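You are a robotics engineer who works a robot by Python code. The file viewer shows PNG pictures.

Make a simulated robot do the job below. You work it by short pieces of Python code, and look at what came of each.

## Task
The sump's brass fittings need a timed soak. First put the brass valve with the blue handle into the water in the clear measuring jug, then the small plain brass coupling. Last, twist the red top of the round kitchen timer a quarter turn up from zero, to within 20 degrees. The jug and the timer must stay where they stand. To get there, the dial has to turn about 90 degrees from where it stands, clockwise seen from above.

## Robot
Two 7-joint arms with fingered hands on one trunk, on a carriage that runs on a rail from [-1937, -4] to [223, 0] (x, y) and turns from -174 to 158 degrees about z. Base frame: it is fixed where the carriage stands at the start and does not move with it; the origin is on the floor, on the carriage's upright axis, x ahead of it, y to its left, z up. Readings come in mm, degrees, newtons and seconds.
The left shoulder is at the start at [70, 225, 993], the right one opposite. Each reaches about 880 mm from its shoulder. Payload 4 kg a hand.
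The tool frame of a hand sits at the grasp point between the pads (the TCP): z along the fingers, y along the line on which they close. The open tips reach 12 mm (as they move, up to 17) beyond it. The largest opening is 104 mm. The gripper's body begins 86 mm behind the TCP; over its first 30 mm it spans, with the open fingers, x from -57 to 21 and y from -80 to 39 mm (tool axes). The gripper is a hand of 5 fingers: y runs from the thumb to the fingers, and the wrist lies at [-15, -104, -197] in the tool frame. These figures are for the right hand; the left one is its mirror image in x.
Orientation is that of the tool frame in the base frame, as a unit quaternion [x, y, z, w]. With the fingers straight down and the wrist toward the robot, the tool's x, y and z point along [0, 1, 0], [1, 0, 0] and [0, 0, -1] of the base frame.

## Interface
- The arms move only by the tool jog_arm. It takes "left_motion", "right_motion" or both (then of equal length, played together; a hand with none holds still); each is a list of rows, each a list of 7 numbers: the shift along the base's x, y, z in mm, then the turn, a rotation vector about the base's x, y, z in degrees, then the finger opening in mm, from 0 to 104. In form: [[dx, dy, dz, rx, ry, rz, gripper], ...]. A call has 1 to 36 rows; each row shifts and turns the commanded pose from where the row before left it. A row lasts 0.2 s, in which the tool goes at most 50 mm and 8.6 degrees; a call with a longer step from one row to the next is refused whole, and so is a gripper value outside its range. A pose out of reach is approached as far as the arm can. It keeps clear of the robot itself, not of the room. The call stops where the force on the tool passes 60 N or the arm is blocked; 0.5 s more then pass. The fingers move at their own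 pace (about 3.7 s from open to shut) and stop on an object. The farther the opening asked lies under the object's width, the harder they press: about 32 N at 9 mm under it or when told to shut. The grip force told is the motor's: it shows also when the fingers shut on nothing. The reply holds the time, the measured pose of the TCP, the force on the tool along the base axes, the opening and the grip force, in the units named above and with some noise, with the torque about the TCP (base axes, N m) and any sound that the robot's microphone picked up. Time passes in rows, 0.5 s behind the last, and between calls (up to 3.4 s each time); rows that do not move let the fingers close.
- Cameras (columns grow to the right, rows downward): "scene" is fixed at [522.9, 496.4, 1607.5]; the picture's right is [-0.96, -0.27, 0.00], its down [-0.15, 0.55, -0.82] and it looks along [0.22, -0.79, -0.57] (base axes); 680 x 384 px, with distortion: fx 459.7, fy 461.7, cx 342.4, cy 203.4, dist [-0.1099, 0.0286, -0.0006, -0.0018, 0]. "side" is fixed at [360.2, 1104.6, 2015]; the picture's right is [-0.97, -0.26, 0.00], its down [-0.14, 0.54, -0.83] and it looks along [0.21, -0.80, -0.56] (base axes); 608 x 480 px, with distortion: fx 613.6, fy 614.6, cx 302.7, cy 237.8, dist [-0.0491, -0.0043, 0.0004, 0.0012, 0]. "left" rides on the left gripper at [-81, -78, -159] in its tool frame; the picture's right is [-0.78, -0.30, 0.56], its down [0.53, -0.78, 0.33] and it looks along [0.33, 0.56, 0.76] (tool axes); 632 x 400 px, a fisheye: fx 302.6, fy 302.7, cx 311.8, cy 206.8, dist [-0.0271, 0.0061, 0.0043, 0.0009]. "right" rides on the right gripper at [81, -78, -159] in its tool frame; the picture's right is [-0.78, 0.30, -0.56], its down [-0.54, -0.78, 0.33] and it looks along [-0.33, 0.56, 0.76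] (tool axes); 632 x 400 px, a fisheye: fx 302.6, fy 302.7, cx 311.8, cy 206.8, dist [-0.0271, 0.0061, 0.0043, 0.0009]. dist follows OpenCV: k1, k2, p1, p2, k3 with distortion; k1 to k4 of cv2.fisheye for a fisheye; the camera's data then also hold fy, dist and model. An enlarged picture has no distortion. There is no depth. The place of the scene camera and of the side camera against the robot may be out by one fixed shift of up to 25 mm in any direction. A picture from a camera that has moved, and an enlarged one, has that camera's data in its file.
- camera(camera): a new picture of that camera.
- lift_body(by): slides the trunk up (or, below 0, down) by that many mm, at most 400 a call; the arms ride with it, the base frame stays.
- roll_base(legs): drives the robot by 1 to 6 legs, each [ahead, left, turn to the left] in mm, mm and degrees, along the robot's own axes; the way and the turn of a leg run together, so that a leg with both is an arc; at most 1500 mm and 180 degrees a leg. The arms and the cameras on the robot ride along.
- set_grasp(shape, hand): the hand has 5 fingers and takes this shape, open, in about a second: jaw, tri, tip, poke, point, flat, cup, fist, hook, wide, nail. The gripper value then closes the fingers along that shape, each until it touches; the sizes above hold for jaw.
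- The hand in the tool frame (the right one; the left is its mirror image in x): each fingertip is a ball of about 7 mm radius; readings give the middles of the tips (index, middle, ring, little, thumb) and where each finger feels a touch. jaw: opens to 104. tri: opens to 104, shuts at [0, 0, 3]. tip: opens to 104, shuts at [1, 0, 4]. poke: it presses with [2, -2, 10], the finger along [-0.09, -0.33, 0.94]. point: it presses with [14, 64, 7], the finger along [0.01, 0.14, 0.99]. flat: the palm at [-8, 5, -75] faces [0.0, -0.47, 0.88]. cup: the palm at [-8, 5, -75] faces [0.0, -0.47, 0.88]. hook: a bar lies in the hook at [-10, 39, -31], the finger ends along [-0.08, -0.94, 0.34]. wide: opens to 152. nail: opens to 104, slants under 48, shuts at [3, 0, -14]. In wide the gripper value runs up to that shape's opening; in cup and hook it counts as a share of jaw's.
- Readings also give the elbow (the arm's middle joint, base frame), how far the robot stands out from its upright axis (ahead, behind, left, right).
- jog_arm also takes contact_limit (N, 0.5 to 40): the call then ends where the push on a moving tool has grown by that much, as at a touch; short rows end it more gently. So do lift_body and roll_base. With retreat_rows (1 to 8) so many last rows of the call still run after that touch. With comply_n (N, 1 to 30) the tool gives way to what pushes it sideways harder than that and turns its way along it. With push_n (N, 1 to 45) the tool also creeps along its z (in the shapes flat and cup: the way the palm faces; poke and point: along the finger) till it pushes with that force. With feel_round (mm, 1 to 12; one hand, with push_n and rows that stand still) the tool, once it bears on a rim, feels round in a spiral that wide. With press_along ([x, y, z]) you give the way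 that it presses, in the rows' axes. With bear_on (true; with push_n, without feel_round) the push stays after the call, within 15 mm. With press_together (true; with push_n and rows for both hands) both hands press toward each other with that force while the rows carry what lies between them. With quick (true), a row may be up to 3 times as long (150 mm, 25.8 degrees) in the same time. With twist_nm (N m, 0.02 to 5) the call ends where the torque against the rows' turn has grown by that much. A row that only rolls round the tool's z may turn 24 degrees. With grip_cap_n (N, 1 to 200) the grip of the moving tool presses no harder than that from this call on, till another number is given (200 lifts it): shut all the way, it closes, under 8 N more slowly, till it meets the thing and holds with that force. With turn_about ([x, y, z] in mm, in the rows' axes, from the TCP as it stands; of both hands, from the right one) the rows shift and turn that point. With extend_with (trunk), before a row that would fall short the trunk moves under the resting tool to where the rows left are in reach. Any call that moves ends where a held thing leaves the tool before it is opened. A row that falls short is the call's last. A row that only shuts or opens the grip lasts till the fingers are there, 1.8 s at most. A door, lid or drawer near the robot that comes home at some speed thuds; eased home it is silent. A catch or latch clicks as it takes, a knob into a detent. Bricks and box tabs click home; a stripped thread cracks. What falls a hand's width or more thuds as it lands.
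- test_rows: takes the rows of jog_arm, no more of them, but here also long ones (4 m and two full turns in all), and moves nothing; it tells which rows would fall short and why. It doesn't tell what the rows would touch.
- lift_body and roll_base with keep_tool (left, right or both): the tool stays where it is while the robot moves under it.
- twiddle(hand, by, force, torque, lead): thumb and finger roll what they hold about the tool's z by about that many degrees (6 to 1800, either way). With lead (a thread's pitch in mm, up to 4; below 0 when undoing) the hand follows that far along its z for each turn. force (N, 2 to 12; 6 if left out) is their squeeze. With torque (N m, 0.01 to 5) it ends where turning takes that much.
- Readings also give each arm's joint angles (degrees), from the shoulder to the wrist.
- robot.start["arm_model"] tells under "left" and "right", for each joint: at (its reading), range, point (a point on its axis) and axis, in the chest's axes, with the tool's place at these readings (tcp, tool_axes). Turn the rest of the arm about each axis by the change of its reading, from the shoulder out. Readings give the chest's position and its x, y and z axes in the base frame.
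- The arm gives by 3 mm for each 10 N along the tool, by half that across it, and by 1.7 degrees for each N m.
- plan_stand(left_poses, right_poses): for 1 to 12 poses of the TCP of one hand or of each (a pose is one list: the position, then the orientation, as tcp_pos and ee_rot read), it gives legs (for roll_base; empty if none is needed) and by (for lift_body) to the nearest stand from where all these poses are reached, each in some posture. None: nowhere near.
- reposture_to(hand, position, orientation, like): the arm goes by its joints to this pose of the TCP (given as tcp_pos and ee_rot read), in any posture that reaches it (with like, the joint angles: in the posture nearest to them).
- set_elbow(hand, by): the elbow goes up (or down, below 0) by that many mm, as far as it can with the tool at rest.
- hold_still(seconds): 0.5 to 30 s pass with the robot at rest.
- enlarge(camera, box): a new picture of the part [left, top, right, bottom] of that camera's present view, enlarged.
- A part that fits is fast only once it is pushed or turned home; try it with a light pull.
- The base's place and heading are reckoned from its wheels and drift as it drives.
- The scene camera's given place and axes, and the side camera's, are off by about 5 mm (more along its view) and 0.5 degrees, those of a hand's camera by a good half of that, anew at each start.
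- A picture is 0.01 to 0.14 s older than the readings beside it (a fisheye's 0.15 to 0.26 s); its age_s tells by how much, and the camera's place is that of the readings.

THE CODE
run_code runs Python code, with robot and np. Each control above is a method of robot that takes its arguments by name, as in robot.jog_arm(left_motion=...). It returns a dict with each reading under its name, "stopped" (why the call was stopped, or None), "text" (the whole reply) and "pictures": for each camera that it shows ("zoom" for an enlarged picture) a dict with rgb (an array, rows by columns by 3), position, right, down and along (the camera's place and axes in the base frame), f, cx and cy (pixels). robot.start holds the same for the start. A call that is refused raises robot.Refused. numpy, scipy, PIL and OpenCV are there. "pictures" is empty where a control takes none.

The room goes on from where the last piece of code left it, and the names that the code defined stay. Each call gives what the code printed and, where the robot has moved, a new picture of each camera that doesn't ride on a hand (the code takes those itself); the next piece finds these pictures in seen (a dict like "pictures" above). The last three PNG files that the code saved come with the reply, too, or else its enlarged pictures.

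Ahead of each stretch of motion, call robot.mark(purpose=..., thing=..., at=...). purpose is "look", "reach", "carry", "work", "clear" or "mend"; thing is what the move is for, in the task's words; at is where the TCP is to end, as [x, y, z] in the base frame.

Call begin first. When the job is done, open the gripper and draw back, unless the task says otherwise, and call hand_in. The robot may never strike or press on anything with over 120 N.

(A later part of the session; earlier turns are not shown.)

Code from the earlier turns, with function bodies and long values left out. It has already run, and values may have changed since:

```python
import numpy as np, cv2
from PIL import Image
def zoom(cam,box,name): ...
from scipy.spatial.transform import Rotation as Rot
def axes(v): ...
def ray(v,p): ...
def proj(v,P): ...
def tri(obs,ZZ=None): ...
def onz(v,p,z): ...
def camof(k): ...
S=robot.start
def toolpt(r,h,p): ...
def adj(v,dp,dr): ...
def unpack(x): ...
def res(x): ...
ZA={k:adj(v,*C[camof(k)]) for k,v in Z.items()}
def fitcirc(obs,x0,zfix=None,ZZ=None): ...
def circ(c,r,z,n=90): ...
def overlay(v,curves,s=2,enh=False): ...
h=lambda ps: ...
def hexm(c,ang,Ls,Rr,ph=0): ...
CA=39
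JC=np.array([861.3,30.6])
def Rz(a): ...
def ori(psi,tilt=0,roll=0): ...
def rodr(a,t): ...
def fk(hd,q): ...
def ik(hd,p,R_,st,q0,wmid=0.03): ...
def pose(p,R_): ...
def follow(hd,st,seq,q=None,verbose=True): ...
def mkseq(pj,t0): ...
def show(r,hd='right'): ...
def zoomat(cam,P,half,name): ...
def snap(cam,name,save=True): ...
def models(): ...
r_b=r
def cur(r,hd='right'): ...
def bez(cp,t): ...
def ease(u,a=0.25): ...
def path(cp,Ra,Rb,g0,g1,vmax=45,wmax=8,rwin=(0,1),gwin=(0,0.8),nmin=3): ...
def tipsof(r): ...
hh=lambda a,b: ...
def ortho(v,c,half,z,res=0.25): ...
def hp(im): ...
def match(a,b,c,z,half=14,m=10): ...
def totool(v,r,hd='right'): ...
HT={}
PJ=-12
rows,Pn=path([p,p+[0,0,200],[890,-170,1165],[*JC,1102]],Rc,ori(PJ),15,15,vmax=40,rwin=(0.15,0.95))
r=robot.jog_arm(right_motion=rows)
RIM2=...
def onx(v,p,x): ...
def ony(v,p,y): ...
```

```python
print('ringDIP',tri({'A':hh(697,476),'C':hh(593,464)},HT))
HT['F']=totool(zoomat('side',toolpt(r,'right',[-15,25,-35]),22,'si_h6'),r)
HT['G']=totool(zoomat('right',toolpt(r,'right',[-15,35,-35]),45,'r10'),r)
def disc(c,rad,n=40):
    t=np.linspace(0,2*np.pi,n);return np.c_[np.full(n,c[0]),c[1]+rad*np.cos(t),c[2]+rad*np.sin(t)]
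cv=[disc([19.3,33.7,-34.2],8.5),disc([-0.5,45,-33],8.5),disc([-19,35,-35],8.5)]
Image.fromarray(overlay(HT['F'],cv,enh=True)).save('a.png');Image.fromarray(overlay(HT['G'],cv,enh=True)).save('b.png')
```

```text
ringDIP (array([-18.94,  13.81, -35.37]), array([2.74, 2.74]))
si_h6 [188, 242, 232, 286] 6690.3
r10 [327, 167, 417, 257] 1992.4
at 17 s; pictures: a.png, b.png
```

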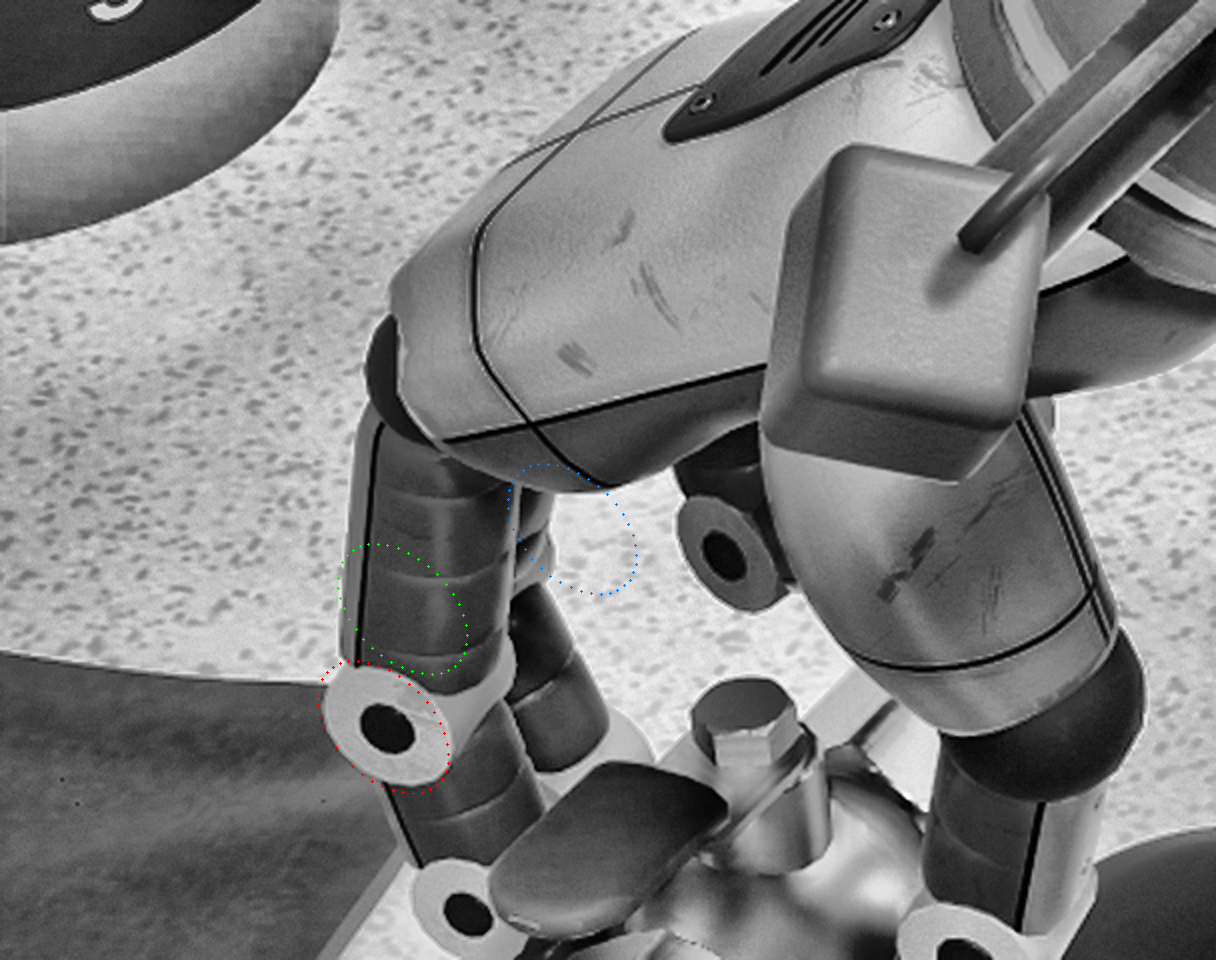

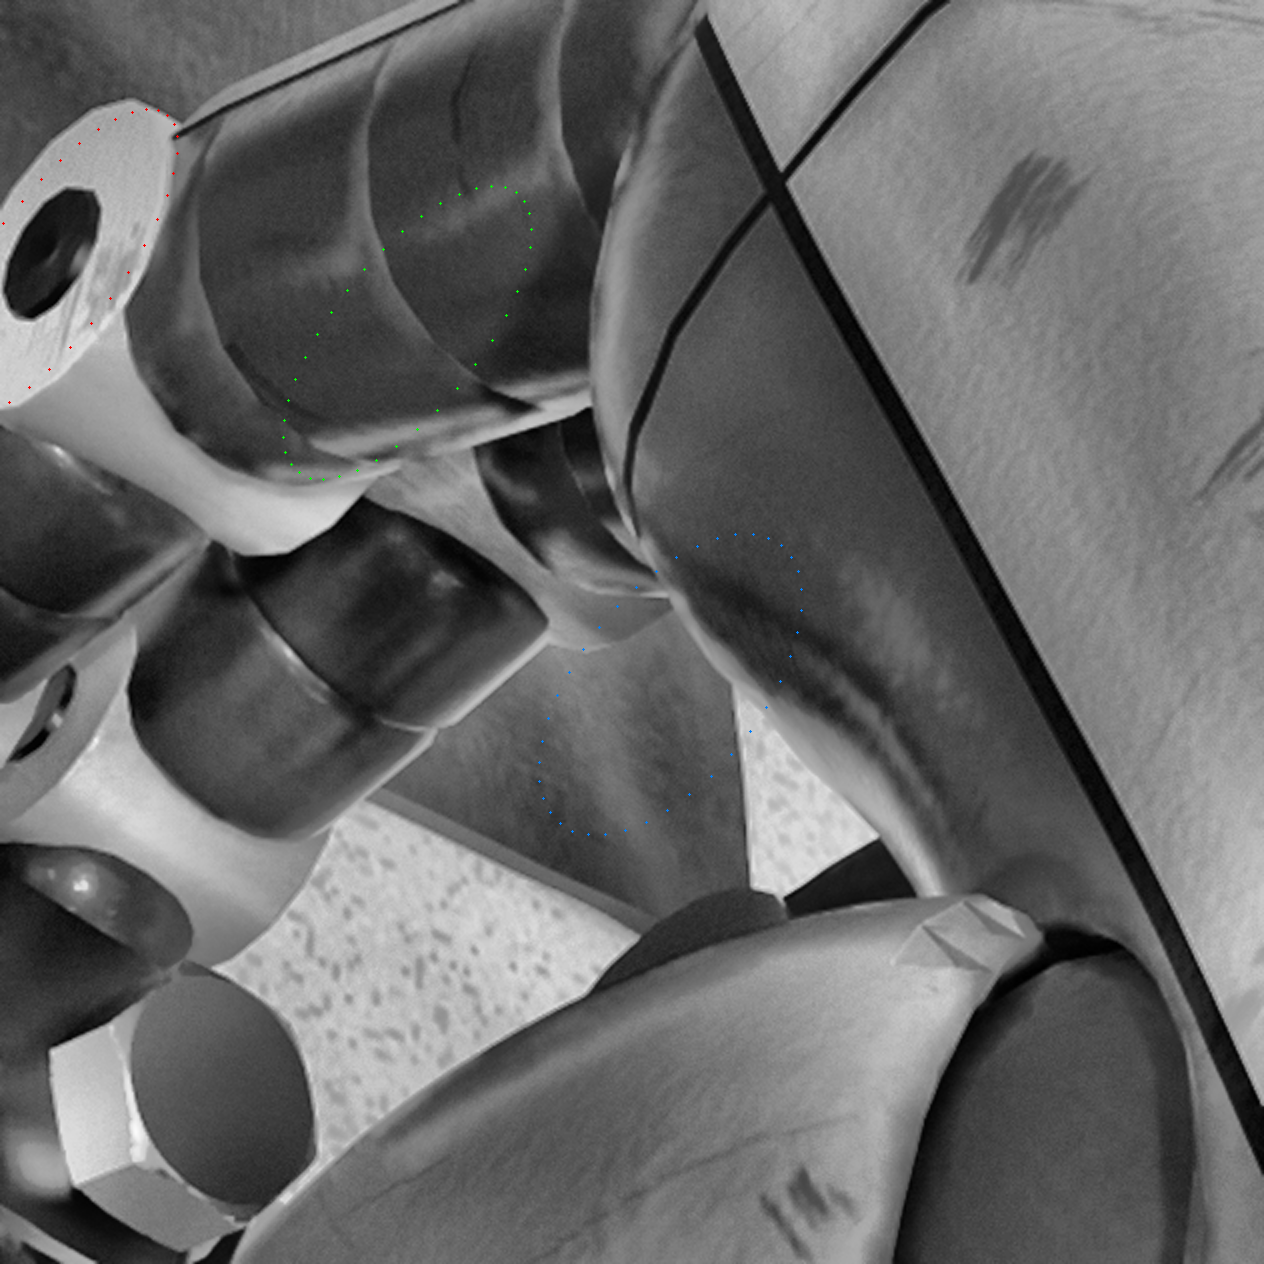

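```python
from scipy.optimize import minimize
JC=np.array([862.3,31.0]);ZR=1055.
def caps(a,b,ra,rb,n=7): return [[*(np.array(a)*(1-t)+np.array(b)*t),ra*(1-t)+rb*t] for t in np.linspace(0,1,n)]
def cyl(x0,x1,y,z,rad): return [[*p,0] for x in(x0,x1) for p in disc([x,y,z],rad,17)]
def handpts(gap):
    d=gap-25;mp=46+0.23*d;ip=33.7+.15*d
    s=cyl(-18,0,mp,-34,8.5)+cyl(2.5,19.5,ip,-34,8.5)+cyl(-17,-1.5,31.6+.42*d,-9,7.5)
    s+=caps([-9,mp,-34],[-9,31,-80],8.5,10.5)+caps([11,ip,-34],[12,28,-79],8.5,10.5)+caps([-9,mp,-34],[-9,31.6+.42*d,-9],8.5,7.5)
    s+=cyl(-8.5,7.5,-31.3-.3*d,-16,8.5)+caps([0,-31.3-.3*d,-16],[1,-39.7-.05*d,-50.5],9,9.5)+caps([1,-39.7-.05*d,-50.5],[6,-25,-80],11.7,15)+caps([6,-25,-80],[6,-22,-100],15,13)
    s+=cyl(-51.5,-38,12,-43,7.5)+caps([-44.5,12,-43],[-49,17,-81],7.5,9.5)+cyl(-35,-18,14,-38,8.5)+caps([-27,14,-38],[-29,27,-78],8,10.5)+caps([-49,17,-81],[-42,-35,-112],10,13)
    s+=caps([-15,-20,-110],[-15,-55,-125],22,25)
    return np.array(s)
valvepts=np.array([[x,15*np.sin(a),-.5+15*np.cos(a),0] for x in(-43,42) for a in np.radians(np.arange(0,360,60))]+[[35,1,-35,7]])
def clear(Sp,p,Rr):
    Pw=Rr.apply(Sp[:,:3])+p;rad=np.linalg.norm(Pw[:,:2]-JC,axis=1);z=Pw[:,2]
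    wall=57.2-(ZR-z)*(57.2-52.5)/66
    d=np.where(z<=ZR,wall-rad,np.where(rad<57.2,np.hypot(57.2-rad,z-ZR),np.hypot(np.maximum(rad-60,0),z-ZR)))
    return d-Sp[:,3]
def best(Sp,z,fix=None):
    def f(x):
        if fix is not None: x=np.r_[x[:2],fix]
        c=clear(Sp,np.r_[JC+x[:2],z],ori(PJ,x[2],x[3]));return np.log(np.exp(-3*c).sum())/3+2e-4*(x[2]**2+x[3]**2)
    s=min((minimize(f,[a,0,t,0],method='Nelder-Mead',options=dict(maxiter=1500,initial_simplex=np.array([a,0,t,0])+np.vstack([np.zeros(4),4*np.eye(4)]))) for a,t in((-5,0),(-10,12),(-10,-12))),key=lambda s:s.fun)
    x=s.x if fix is None else np.r_[s.x[:2],fix]
    return x,round(clear(Sp,np.r_[JC+x[:2],z],ori(PJ,x[2],x[3])).min(),1)
Sp=np.vstack([handpts(37),valvepts])
for z in(1025,1015,1008,1002,995,985):print(z,best(Sp,z),best(Sp,z,[0,0]),best(Sp,z,[12,0]))
print(ori(PJ,12).as_matrix())
```

```text
1025 (array([ 1.77,  0.16, -7.8 , -5.73]), np.float64(6.2)) (array([-4.96,  4.88,  0.  ,  0.  ]), np.float64(4.5)) (array([-12.34,   3.93,  12.  ,   0.  ]), np.float64(3.7))
1015 (array([-7.71,  3.64,  4.62, -7.83]), np.float64(3.7)) (array([-4.48,  5.64,  0.  ,  0.  ]), np.float64(3.4)) (array([-12.33,   3.94,  12.  ,   0.  ]), np.float64(3.0))
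1008 (array([-9.3 ,  3.74,  7.42, -7.49]), np.float64(3.0)) (array([-2.49,  6.83,  0.  ,  0.  ]), np.float64(1.3)) (array([-12.33,   3.95,  12.  ,   0.  ]), np.float64(2.5))
1002 (array([-10.68,   3.52,  10.02,  -8.04]), np.float64(2.4)) (array([-2.33,  6.9 ,  0.  ,  0.  ]), np.float64(0.7)) (array([-12.24,   4.13,  12.  ,   0.  ]), np.float64(1.9))
995 (array([-10.76,   3.5 ,  10.18,  -8.12]), np.float64(1.9)) (array([-2.33,  6.9 ,  0.  ,  0.  ]), np.float64(0.2)) (array([-11.75,   4.91,  12.  ,   0.  ]), np.float64(0.9))
985 (array([-10.76,   3.5 ,  10.18,  -8.12]), np.float64(1.2)) (array([-2.33,  6.9 ,  0.  ,  0.  ]), np.float64(-0.5)) (array([-10.36,   6.45,  12.  ,   0.  ]), np.float64(-0.9))
[[ 0.21  0.96 -0.2 ]
 [ 0.98 -0.2   0.04]
 [ 0.   -0.21 -0.98]]
at 17 s; pictures: none, as the robot has not moved
```

```python
p,Rc=cur(r);Rt=ori(PJ,10,-7)
tg=np.r_[JC+[-10.7,3.6],1002]
rows,Pn=path([p,[tg[0],tg[1],1065],[tg[0],tg[1],1045],tg],Rc,Rt,15,15,vmax=9,rwin=(0,0.62))
Sp0=np.vstack([handpts(25),valvepts]);Rr=Rc
for w,q in zip(rows,Pn[1:]):
    Rr=Rot.from_rotvec(w[3:6],degrees=True)*Rr;c=clear(Sp0,q,Rr);print(q,round(c.min(),1),Sp0[c.argmin()])
c=clear(np.vstack([handpts(35),valvepts]),q,Rr);print(c.min())
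print(robot.test_rows(right_motion=rows)['text'])
```

```text
[ 860.94   30.81 1101.58] 35.0 [-43.    0.   14.5   0. ]
[ 860.18   31.12 1098.52] 32.4 [42.   0.  14.5  0. ]
[ 858.96   31.61 1093.39] 27.5 [42.   0.  14.5  0. ]
[ 857.38   32.25 1086.19] 21.2 [42.   0.  14.5  0. ]
[ 855.8   32.9 1077.9] 16.0 [42.   0.  14.5  0. ]
[ 854.47   33.43 1069.56] 11.2 [ 42.   -12.99   7.     0.  ]
[ 853.43   33.85 1061.17] 8.7 [ 42.   -12.99   7.     0.  ]
[ 852.68   34.16 1052.75] 7.6 [ 42.   -12.99   7.     0.  ]
[ 852.17   34.37 1044.3 ] 6.6 [ 42.   -12.99   7.     0.  ]
[ 851.87   34.49 1035.85] 5.8 [ 42.   -12.99   7.     0.  ]
[ 851.7    34.56 1027.39] 5.1 [ 42.   -12.99   7.     0.  ]
[ 851.63   34.59 1018.92] 4.4 [ 42.   -12.99   7.     0.  ]
[ 851.6    34.6  1011.52] 3.9 [ 42.   -12.99   7.     0.  ]
[ 851.6    34.6  1006.23] 3.5 [ 42.   -12.99   7.     0.  ]
[ 851.6    34.6  1003.06] 3.3 [ 42.   -12.99   7.     0.  ]
[ 851.6   34.6 1002. ] 3.2 [ 42.   -12.99   7.     0.  ]
2.788276001499405
every row is in reach
right fingertips at the last pose, as now bent (base frame): [[871.0, 38.0, 994.0], [867.0, 20.0, 996.0], [855.0, 16.0, 1069.0], [853.0, 5.0, 1077.0], [831.0, 37.0, 1004.0]]
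at 17 s; pictures: scene, side
```

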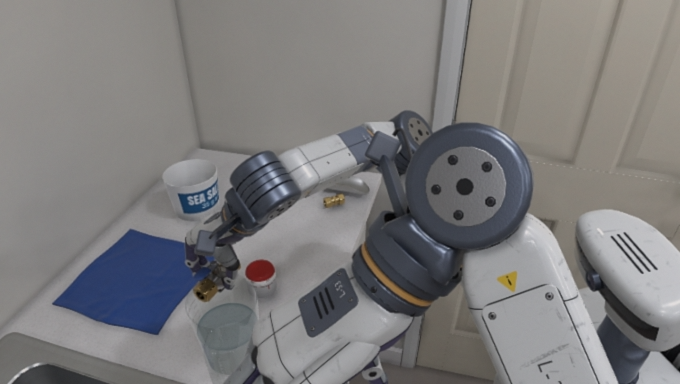

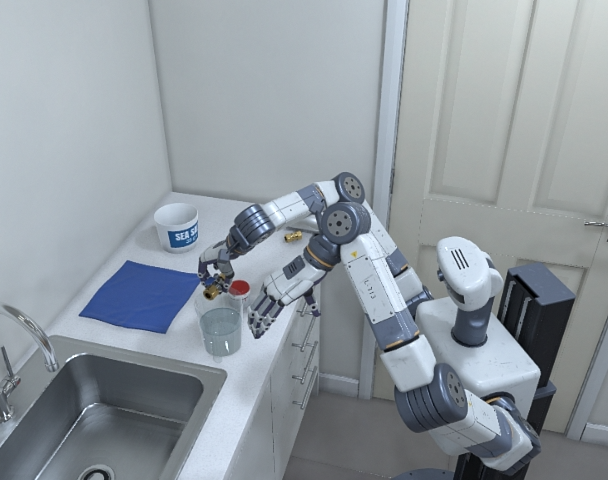

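```python
robot.mark(purpose='carry',thing='brass valve with the blue handle',at=tg.round().tolist())
r=robot.jog_arm(right_motion=rows,contact_limit=2.5);show(r);r_j1=r
def jugm(): return [np.vstack([circ(JC,59.6,ZR),circ(JC,52.5,989),circ(JC,49.4,911)])]
Image.fromarray(overlay(zoomat('right',[*JC,1020],135,'r11'),jugm())).save('a.png')
Image.fromarray(overlay(zoomat('side',[*JC,1010],55,'si_j1'),jugm())).save('b.png')
print(clear(np.vstack([handpts(35),valvepts]),*cur(r)).min())
```

```text
stopped None t 21.8
 tcp [850.0, 33.3, 1002.1] psi -12.1 z [-0.202, -0.08, -0.976]
  right_contact_force [0.3, 0.3, -2.1]
  right_moment [-0.02, 0.0, 0.03]
  right_finger_gap 24.6
  right_grip_force 22.1
  right_shape tri
  right_fingertips [[9.3, 19.9, 4.4], [-8.9, 20.5, 2.9], [-25.0, -3.9, -64.7], [-36.7, -4.1, -71.1], [-0.2, -20.7, 4.3]]
  right_touch [[6.8, 16.1, 2.3], [-7.3, 16.1, 3.0], None, None, [0.1, -15.8, 1.8]]
  right_joint angles [-37.2, 140.0, 51.1, 91.3, -79.7, 92.0, -101.8]
  right_elbow [656.7, -238.7, 1200.0]
  right joints allow a turn about the tool's z of [30.0, -60.0]
  trunk travel left (down, up) [-488.0, 452.0]
  robot x, y, heading [225.9, -0.0, 31.7]
  chest position [224.9, 0.1, 992.8]
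  clock: 21.8 | chest axes: [[0.8492, 0.528, -0.0003], [-0.528, 0.8492, 0.0001], [0.0003, 0.0, 1.0]]
r11 [199, 108, 469, 378] 566.3
si_j1 [164, 256, 274, 366] 2666.0
2.2574616851844667
at 22 s; pictures: scene, side, a.png, b.png
```

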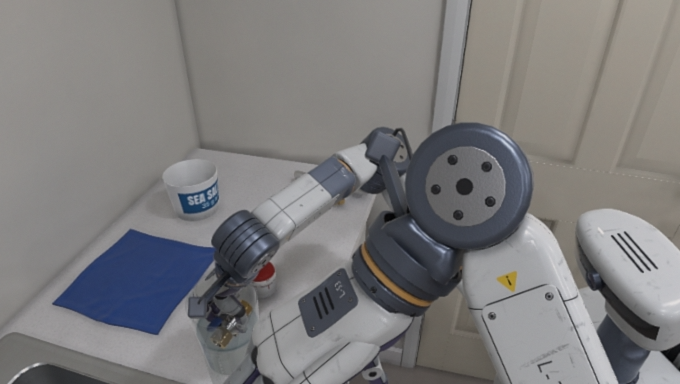

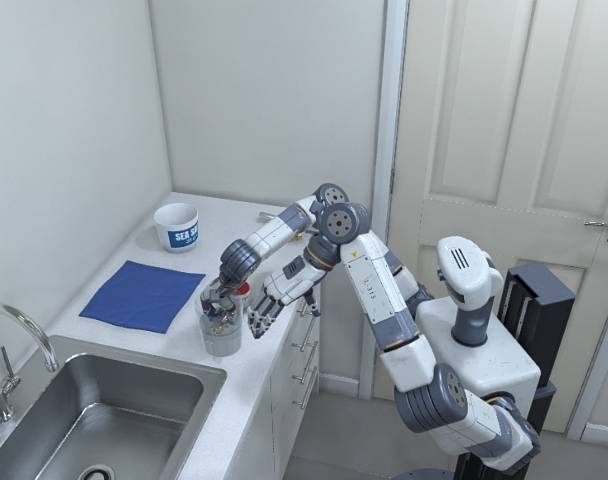

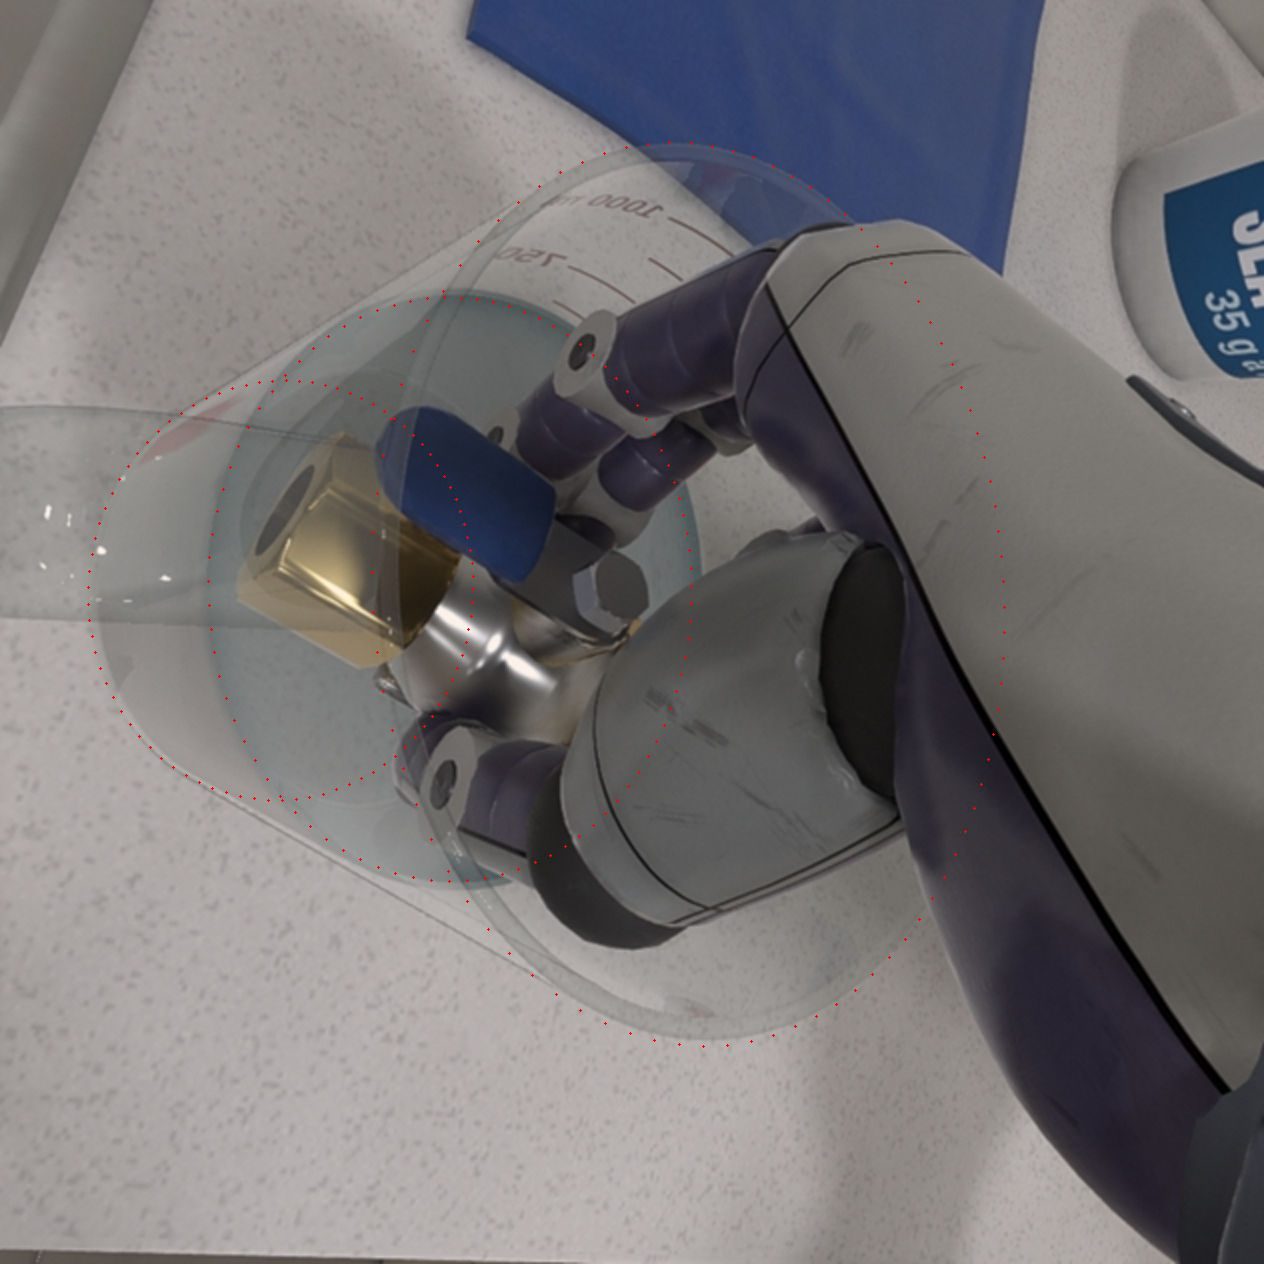

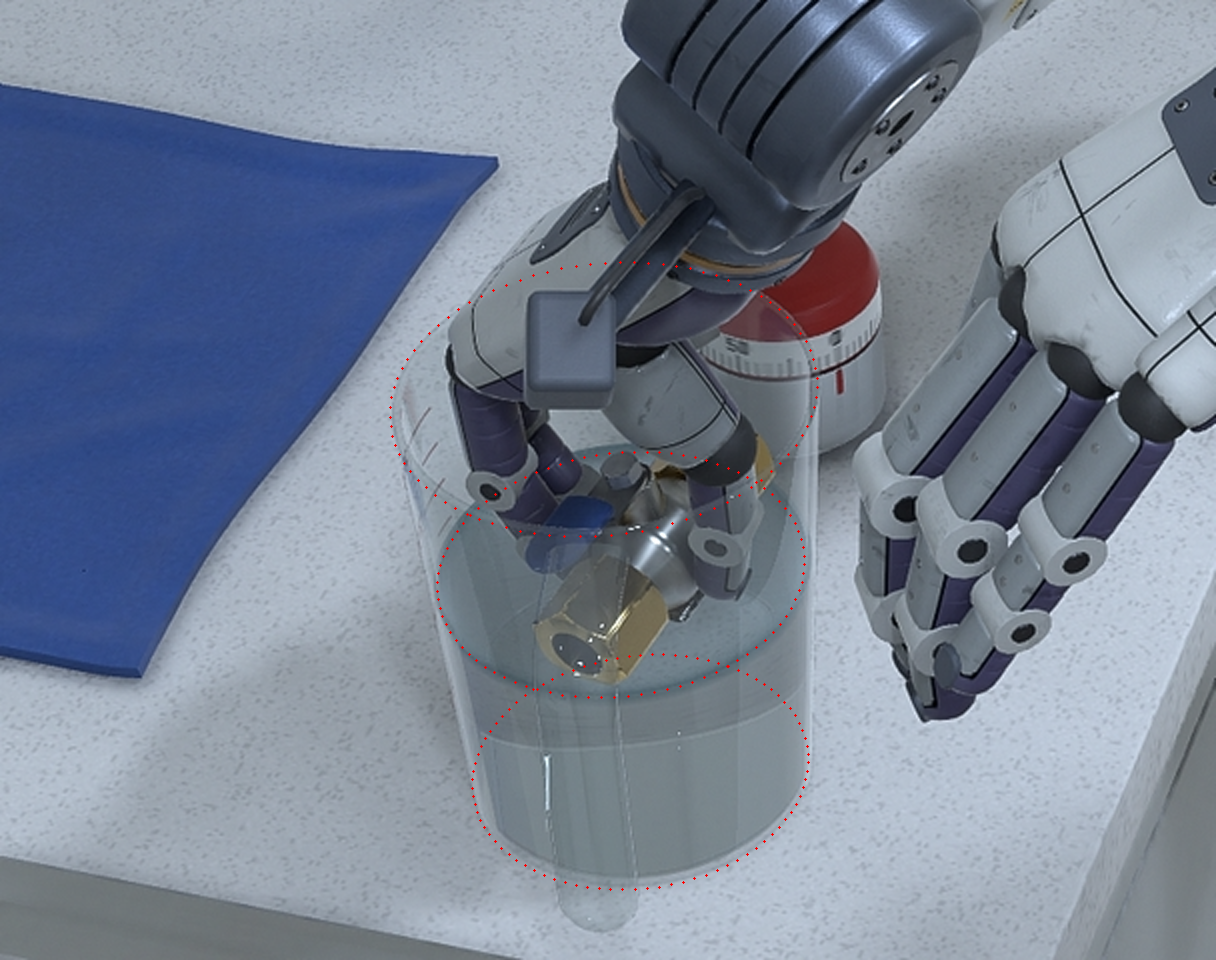

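```python
robot.mark(purpose='clear',thing='brass valve with the blue handle',at=[850,33,1002])
r=robot.jog_arm(right_motion=[[0,0,0,0,0,0,36]]);show(r);print(r['text'][-400:])
Image.fromarray(overlay(zoomat('right',[*JC,1020],135,'r12'),jugm())).save('a.png')
Image.fromarray(overlay(zoomat('side',[*JC,1000],55,'si_j2'),jugm())).save('b.png')
```

```text
stopped None t 22.9
 tcp [850.4, 33.2, 1002.2] psi -12.1 z [-0.202, -0.08, -0.976]
  right_contact_force [0.6, 0.2, 0.3]
  right_mean force [0.09, 0.01, -1.12]
  right_moment [0.02, 0.0, 0.01]
  right_finger_gap 36.5
  right_grip_force 0.1
  right_shape tri
  right_fingertips [[7.9, 25.2, 3.8], [-9.1, 25.5, 3.9], [-24.3, -7.3, -55.8], [-36.0, -8.3, -62.3], [0.0, -26.0, 3.2]]
  right_touch [None, None, None, None, [1.3, -43.8, -16.1]]
  right_joint angles [-37.2, 140.0, 51.1, 91.2, -79.7, 91.9, -101.9]
  right_elbow [656.7, -238.7, 1200.0]
  right joints allow a turn about the tool's z of [30.0, -60.0]
  trunk travel left (down, up) [-488.0, 452.0]
  robot x, y, heading [225.9, -0.0, 31.7]
  chest position [224.9, 0.1, 992.8]
  clock: 22.9 | chest axes: [[0.8493, 0.528, -0.0001], [-0.528, 0.8493, 0.0001], [0.0002, 0.0, 1.0]]
: [-37.2, 140.0, 51.1, 91.2, -79.7, 91.9, -101.9]
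right_elbow: [656.7, -238.7, 1200.0]
right joints allow a turn about the tool's z of: [30.0, -60.0]
trunk travel left (down, up): [-488.0, 452.0]
robot x, y, heading: [225.9, -0.0, 31.7]
stands out: [609.0, 2091.0, 1360.0, 513.0]
chest position: [224.9, 0.1, 992.8]
chest axes: [[0.8493, 0.528, -0.0001], [-0.528, 0.8493, 0.0001], [0.0002, 0.0, 1.0]]
r12 [198, 108, 468, 378] 566.8
si_j2 [164, 259, 274, 369] 2666.0
at 25 s; pictures: scene, side, a.png, b.png
```

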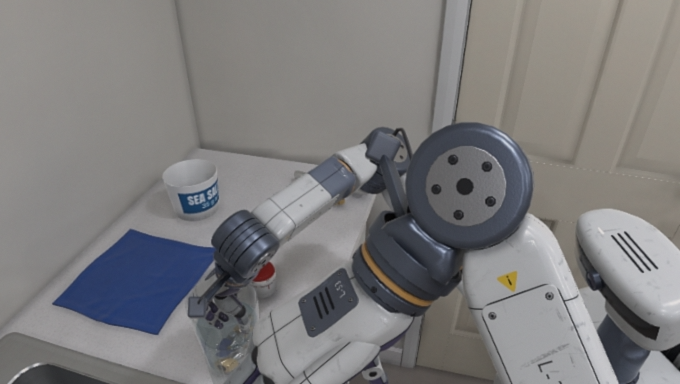

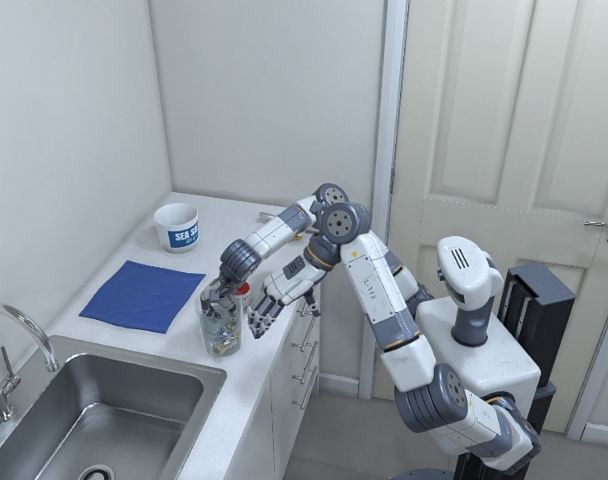

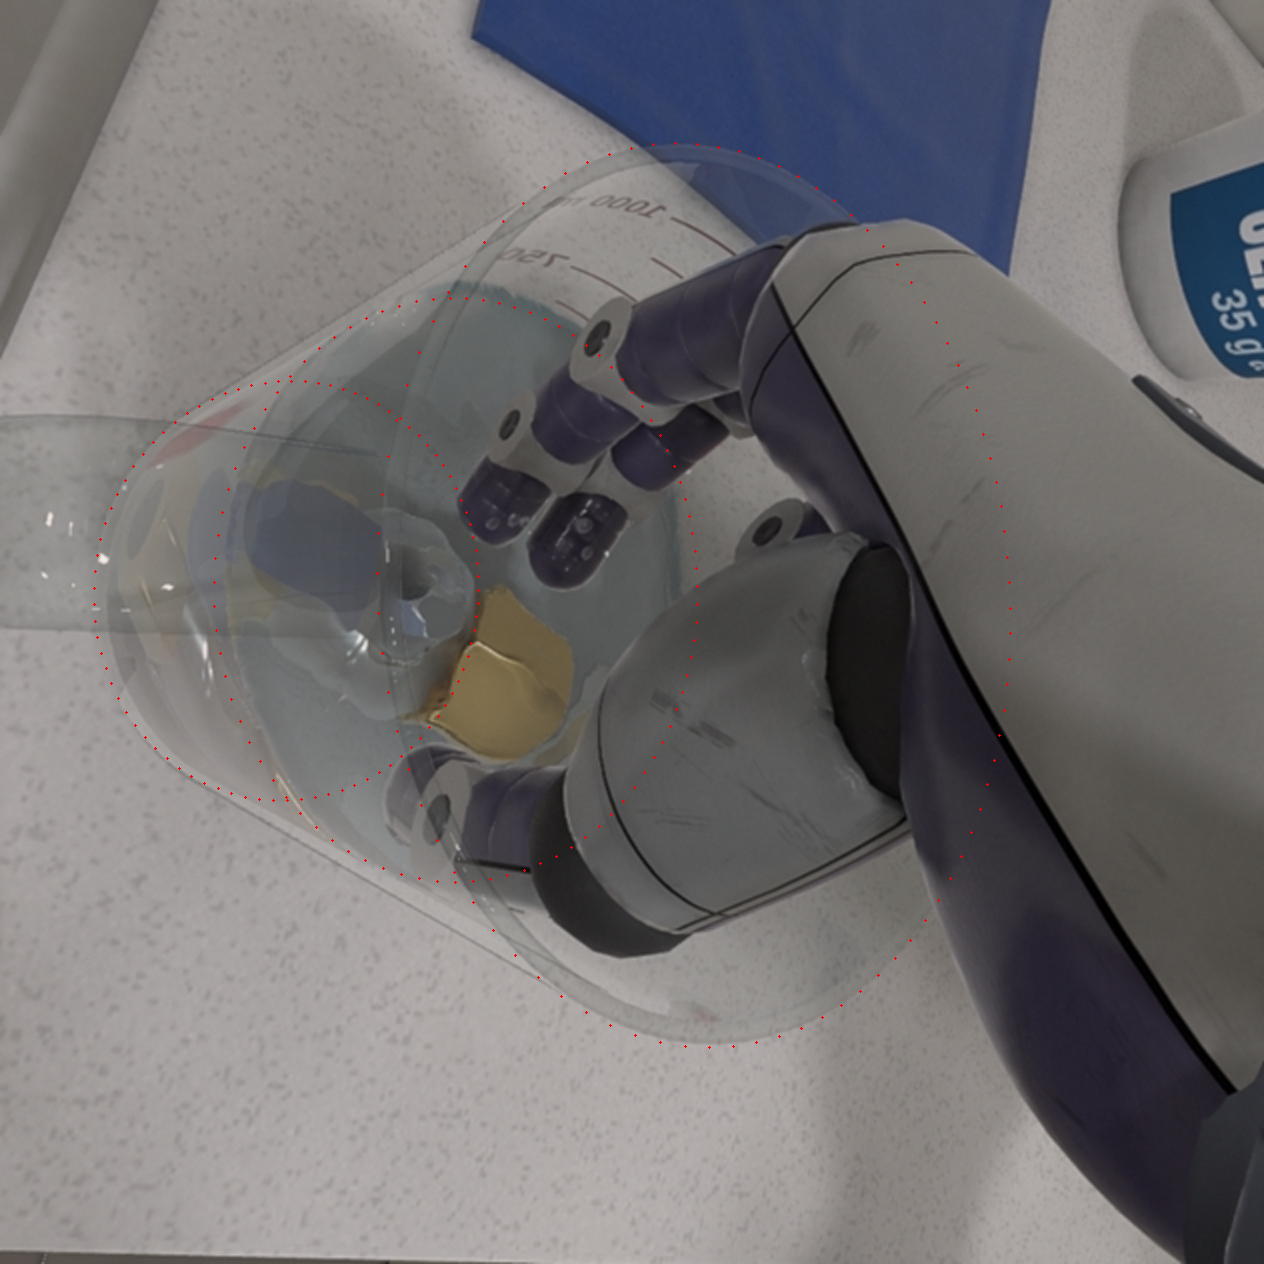

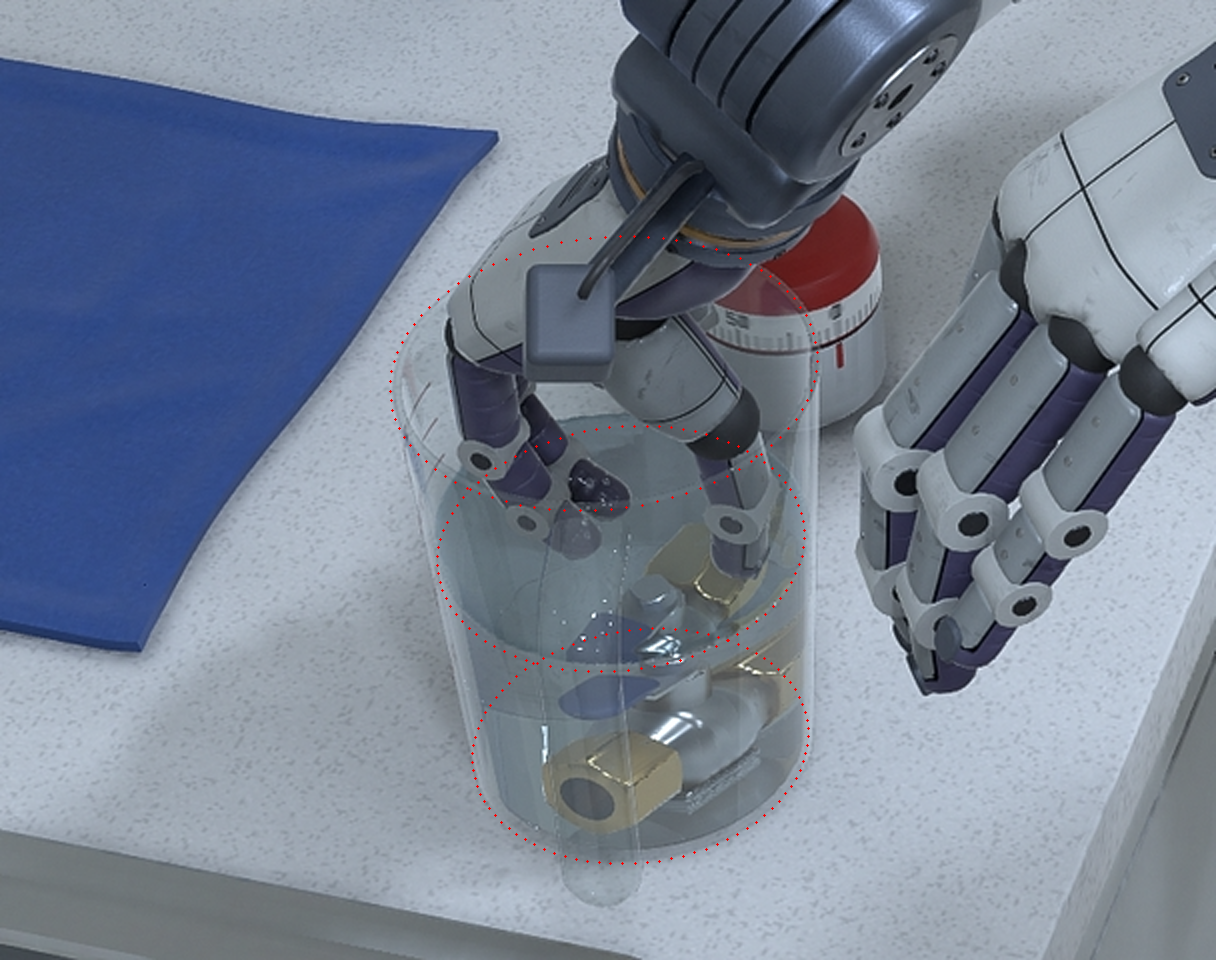

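```python
Pt=toolpt(r,'right',[1.3,-43.8,-16.1]);print('touch',Pt,np.linalg.norm(Pt[:2]-JC))
for x in (865,845,825,805,785):
    def hit(k,ps):
        return ps
    best_=None
    ca=np.array([(411,95),(450,101),(490,108),(530,115),(560,125),(585,141),(610,149)],float);cb=np.array([(422,224),(460,235),(500,247),(530,259),(555,277),(580,292),(610,297)],float)
    ia=np.c_[[np.interp(np.linspace(0,6,80),range(7),ca[:,i]) for i in(0,1)]].T;ib=np.c_[[np.interp(np.linspace(0,6,80),range(7),cb[:,i]) for i in(0,1)]].T
    def f(yz):
        X=[x,*yz];return [np.linalg.norm(ia-proj(ZA['sc1'],X),axis=1).min(),np.linalg.norm(ib-proj(ZA['l1'],X),axis=1).min()]
    s=minimize(lambda v:sum(np.square(f(v))),[-523,946],method='Nelder-Mead');print(x,s.x,s.fun)
for c in ([850,-480],[780,-450]):
    for a,b in(('sc5','r1'),('sc5','l1'),('si1','r1')):print(c,a,b,match(a,b,np.array(c,float),909,half=10))
for z in(921,923):print(onz(ZA['sc5'],(229,254),z),onz(ZA['r1'],(379,553),z),onz(ZA['r1'],(367,505),z),onz(ZA['l1'],(407,339),z))
```

```text
touch [ 811.78   44.82 1025.72] 52.37416629387294
865 [-522.13  949.25] 0.43038029702330594
845 [-520.94  950.1 ] 1.3712619704735765
825 [-522.37  948.31] 0.366439084808294
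805 [-519.33  950.28] 1.1862337765436062
785 [-518.65  948.41] 0.18386950437855792
[850, -480] sc5 r1 (0.27, array([3.5, 2.5]), array([ 849.  , -475.59,  912.95]), array([0.78, 0.78]))
[850, -480] sc5 l1 (0.52, array([8.25, 8.  ]), array([ 842.75, -457.4 ,  926.19]), array([0.54, 0.54]))
[850, -480] si1 r1 (0.27, array([3.5, 2.5]), array([ 849.23, -475.69,  912.62]), array([0.83, 0.83]))
[780, -450] sc5 r1 (0.24, array([-1.5 ,  3.75]), array([ 778.29, -446.15,  910.98]), array([1.09, 1.09]))
[780, -450] sc5 l1 (0.21, array([-1.,  3.]), array([ 778.64, -446.41,  910.84]), array([0.88, 0.88]))
[780, -450] si1 r1 (0.94, array([-1. ,  1.5]), array([ 779.35, -448.63,  909.36]), array([0.54, 0.54]))
[ 836.17 -463.06  921.  ] [ 796.18 -491.95  921.  ] [ 816.36 -476.7   921.  ] [ 815.72 -479.11  921.  ]
[ 835.3  -460.34  923.  ] [ 794.58 -491.14  923.  ] [ 814.69 -475.95  923.  ] [ 814.11 -477.41  923.  ]
at 25 s; pictures: none, as the robot has not moved
```

```python
CC=np.array([815.5,-477.5,921.5]);ZT=909
def tipspts(g): return np.array([[8,g/2+7,3.8,7],[-9,g/2+7,3.9,7],[0,-g/2-7.5,3.2,7]])
def cl_scoop(Sp,p,Rr):
    Pw=Rr.apply(Sp[:,:3])+p;dy=Pw[:,1]+522;dz=Pw[:,2]-947
    d=np.where((dy>0)&(dz>0),np.hypot(dy,dz),np.maximum(dy,dz));return (d-Sp[:,3]).min(),(Pw[:,2]-Sp[:,3]-ZT).min()
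for psi,ti,ro in[(-51,0,0),(-51,-6,0),(-51,-6,-10),(-48,-6,-10),(-48,-6,-14),(-51,-6,10)]:
    Rr=ori(psi,ti,ro);pp=CC-Rr.apply([0,0,3.3]);print(psi,ti,ro,cl_scoop(np.vstack([handpts(39),tipspts(39)]),pp,Rr))
RC=ori(-48,-6,-11);PC=CC-RC.apply([0,0,3.3])
p,Rc=cur(r)
def multi(cp,Ra,Rb,g0,g1,**k): return path(cp,Ra,Rb,g0,g1,**k)
pre=PC+[0,4,60]
rows,Pn=path([p,p+[4,0,70],p+[4,0,150],p+[4,0,190],[825,-330,1120],pre+[0,10,90],pre],Rc,RC,36,40,vmax=42,rwin=(0.25,0.95),gwin=(0.4,0.45))
Rr=Rc
for w,q in zip(rows,Pn[1:]):
    Rr=Rot.from_rotvec(w[3:6],degrees=True)*Rr;Sp=np.vstack([handpts(36),tipspts(36)]);c=clear(Sp,q,Rr);print(q,round(c.min(),1),Sp[c.argmin()],w[6])
print(robot.test_rows(right_motion=rows+[[0,-4,-60,0,0,0,40]])['text'])
```

```text
-51 0 0 (np.float64(-3.1499671229124235), np.float64(4.899999999999977))
-51 -6 0 (np.float64(0.03619740912949965), np.float64(2.7771836813101345))
-51 -6 -10 (np.float64(1.6654904273882494), np.float64(2.7756727790832656))
-48 -6 -10 (np.float64(2.5223777837096577), np.float64(2.7756727790832656))
-48 -6 -14 (np.float64(3.1977790633244467), np.float64(2.774229526249769))
-51 -6 10 (np.float64(-3.1057679078505727), np.float64(2.7756727790832656))
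[ 850.62   33.2  1006.16] 2.9 [-18.    57.03 -34.     0.  ] 36.0
[ 851.22   33.19 1018.04] 3.2 [-18.    57.03 -34.     0.  ] 36.0
[ 852.02   32.96 1037.86] 6.4 [-18.    56.38 -30.75   0.  ] 36.0
[ 852.72   30.95 1065.53] 18.2 [  0.  -25.5   3.2   7. ] 36.0
[ 852.59   19.96 1099.22] 40.1 [-9.  25.   3.9  7. ] 36.0
[ 850.53  -11.24 1125.34] 56.0 [ 8.  25.   3.8  7. ] 36.0
[ 847.49  -51.34 1135.61] 67.7 [ 8.  25.   3.8  7. ] 36.0
[ 844.28  -92.77 1137.76] 90.4 [ 8.  25.   3.8  7. ] 36.0
[ 841.04 -134.23 1135.6 ] 121.3 [ 8.  25.   3.8  7. ] 38.286
[ 837.82 -175.45 1130.68] 154.9 [  0.  -25.5   3.2   7. ] 40.0
[ 834.63 -216.37 1123.66] 187.6 [  0.  -25.5   3.2   7. ] 40.0
[ 831.49 -256.95 1114.83] 219.8 [  7.5  -40.61  -9.99   0.  ] 40.0
[ 828.4  -297.11 1104.25] 252.5 [  7.5  -42.45 -12.75   0.  ] 40.0
[ 825.37 -336.7  1091.71] 283.7 [  1.   -40.25 -50.5   11.7 ] 40.0
[ 822.46 -375.45 1076.75] 314.5 [  1.   -40.25 -50.5   11.7 ] 40.0
[ 819.73 -412.44 1058.41] -404.9 [ 8.  25.   3.8  7. ] 40.0
[ 817.64 -441.69 1038.14] -457.1 [-17.    43.15  -6.13   0.  ] 40.0
[ 816.39 -460.41 1017.79] -480.4 [-18.    54.54 -27.99   0.  ] 40.0
[ 815.87 -469.38 1000.17] -491.5 [-18.    56.38 -30.75   0.  ] 40.0
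[ 815.75 -472.29  988.65] -495.3 [-18.    56.38 -30.75   0.  ] 40.0
[ 815.74 -472.83  984.72] -496.2 [-18.    56.38 -30.75   0.  ] 40.0
every row is in reach
right fingertips at the last pose, as now bent (base frame): [[838.0, -490.0, 922.0], [827.0, -500.0, 925.0], [797.0, -475.0, 983.0], [788.0, -481.0, 992.0], [799.0, -457.0, 919.0]]
at 26 s; pictures: scene, side
```

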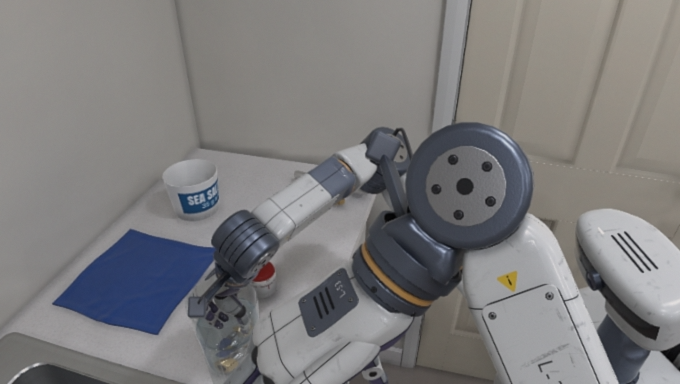

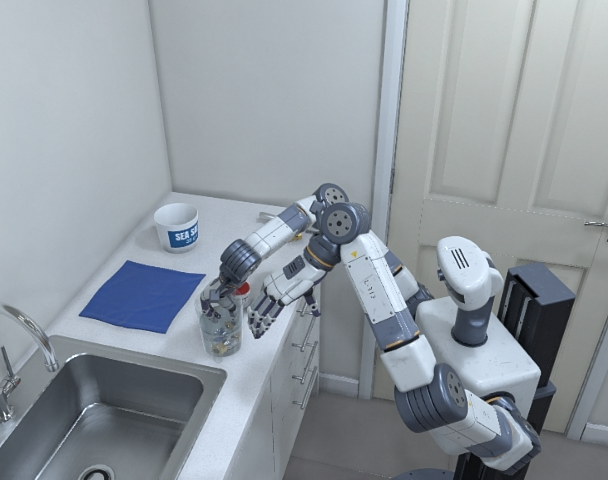

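```python
for w in rows:
    if w[6]>36: w[6]=40
robot.mark(purpose='reach',thing='small plain brass coupling',at=PC.round().tolist())
r=robot.jog_arm(right_motion=rows);show(r);r_c0=r
rimS=np.c_[np.linspace(785,867,30),np.full(30,-522.5),np.full(30,946.5)]
Image.fromarray(overlay(zoomat('right',CC+[0,-10,25],85,'r13'),[hexm(CC,CA,[-26,-11,11,26],14),rimS,tipsof(r)])).save('a.png')
Image.fromarray(overlay(zoomat('side',[*JC,980],50,'si_j3'),jugm())).save('b.png')
```

```text
stopped None t 30.9
 tcp [816.4, -471.4, 984.3] psi -47.8 z [-0.077, -0.206, -0.976]
  right_contact_force [0.6, 0.2, 0.3]
  right_moment [0.02, 0.0, 0.02]
  right_finger_gap 39.8
  right_grip_force 0.1
  right_shape tri
  right_fingertips [[8.0, 26.7, 4.1], [-8.0, 27.1, 4.1], [-25.0, -7.6, -54.9], [-36.8, -8.3, -62.1], [0.8, -26.9, 2.8]]
  right_joint angles [47.1, 125.0, -40.9, 102.9, -108.6, 88.4, -115.8]
  right_elbow [448.5, -462.0, 1129.0]
  right joints allow a turn about the tool's z of [140.0, -40.0]
  trunk travel left (down, up) [-488.0, 452.0]
  robot x, y, heading [225.9, -0.0, 31.7]
  chest position [225.2, 1.0, 992.9]
  clock: 30.9 | chest axes: [[0.8492, 0.528, -0.0001], [-0.528, 0.8492, 0.0], [0.0001, 0.0001, 1.0]]
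r13 [200, 179, 370, 349] 990.6
si_j3 [170, 270, 270, 370] 2931.5
at 31 s; pictures: scene, side, a.png, b.png
```

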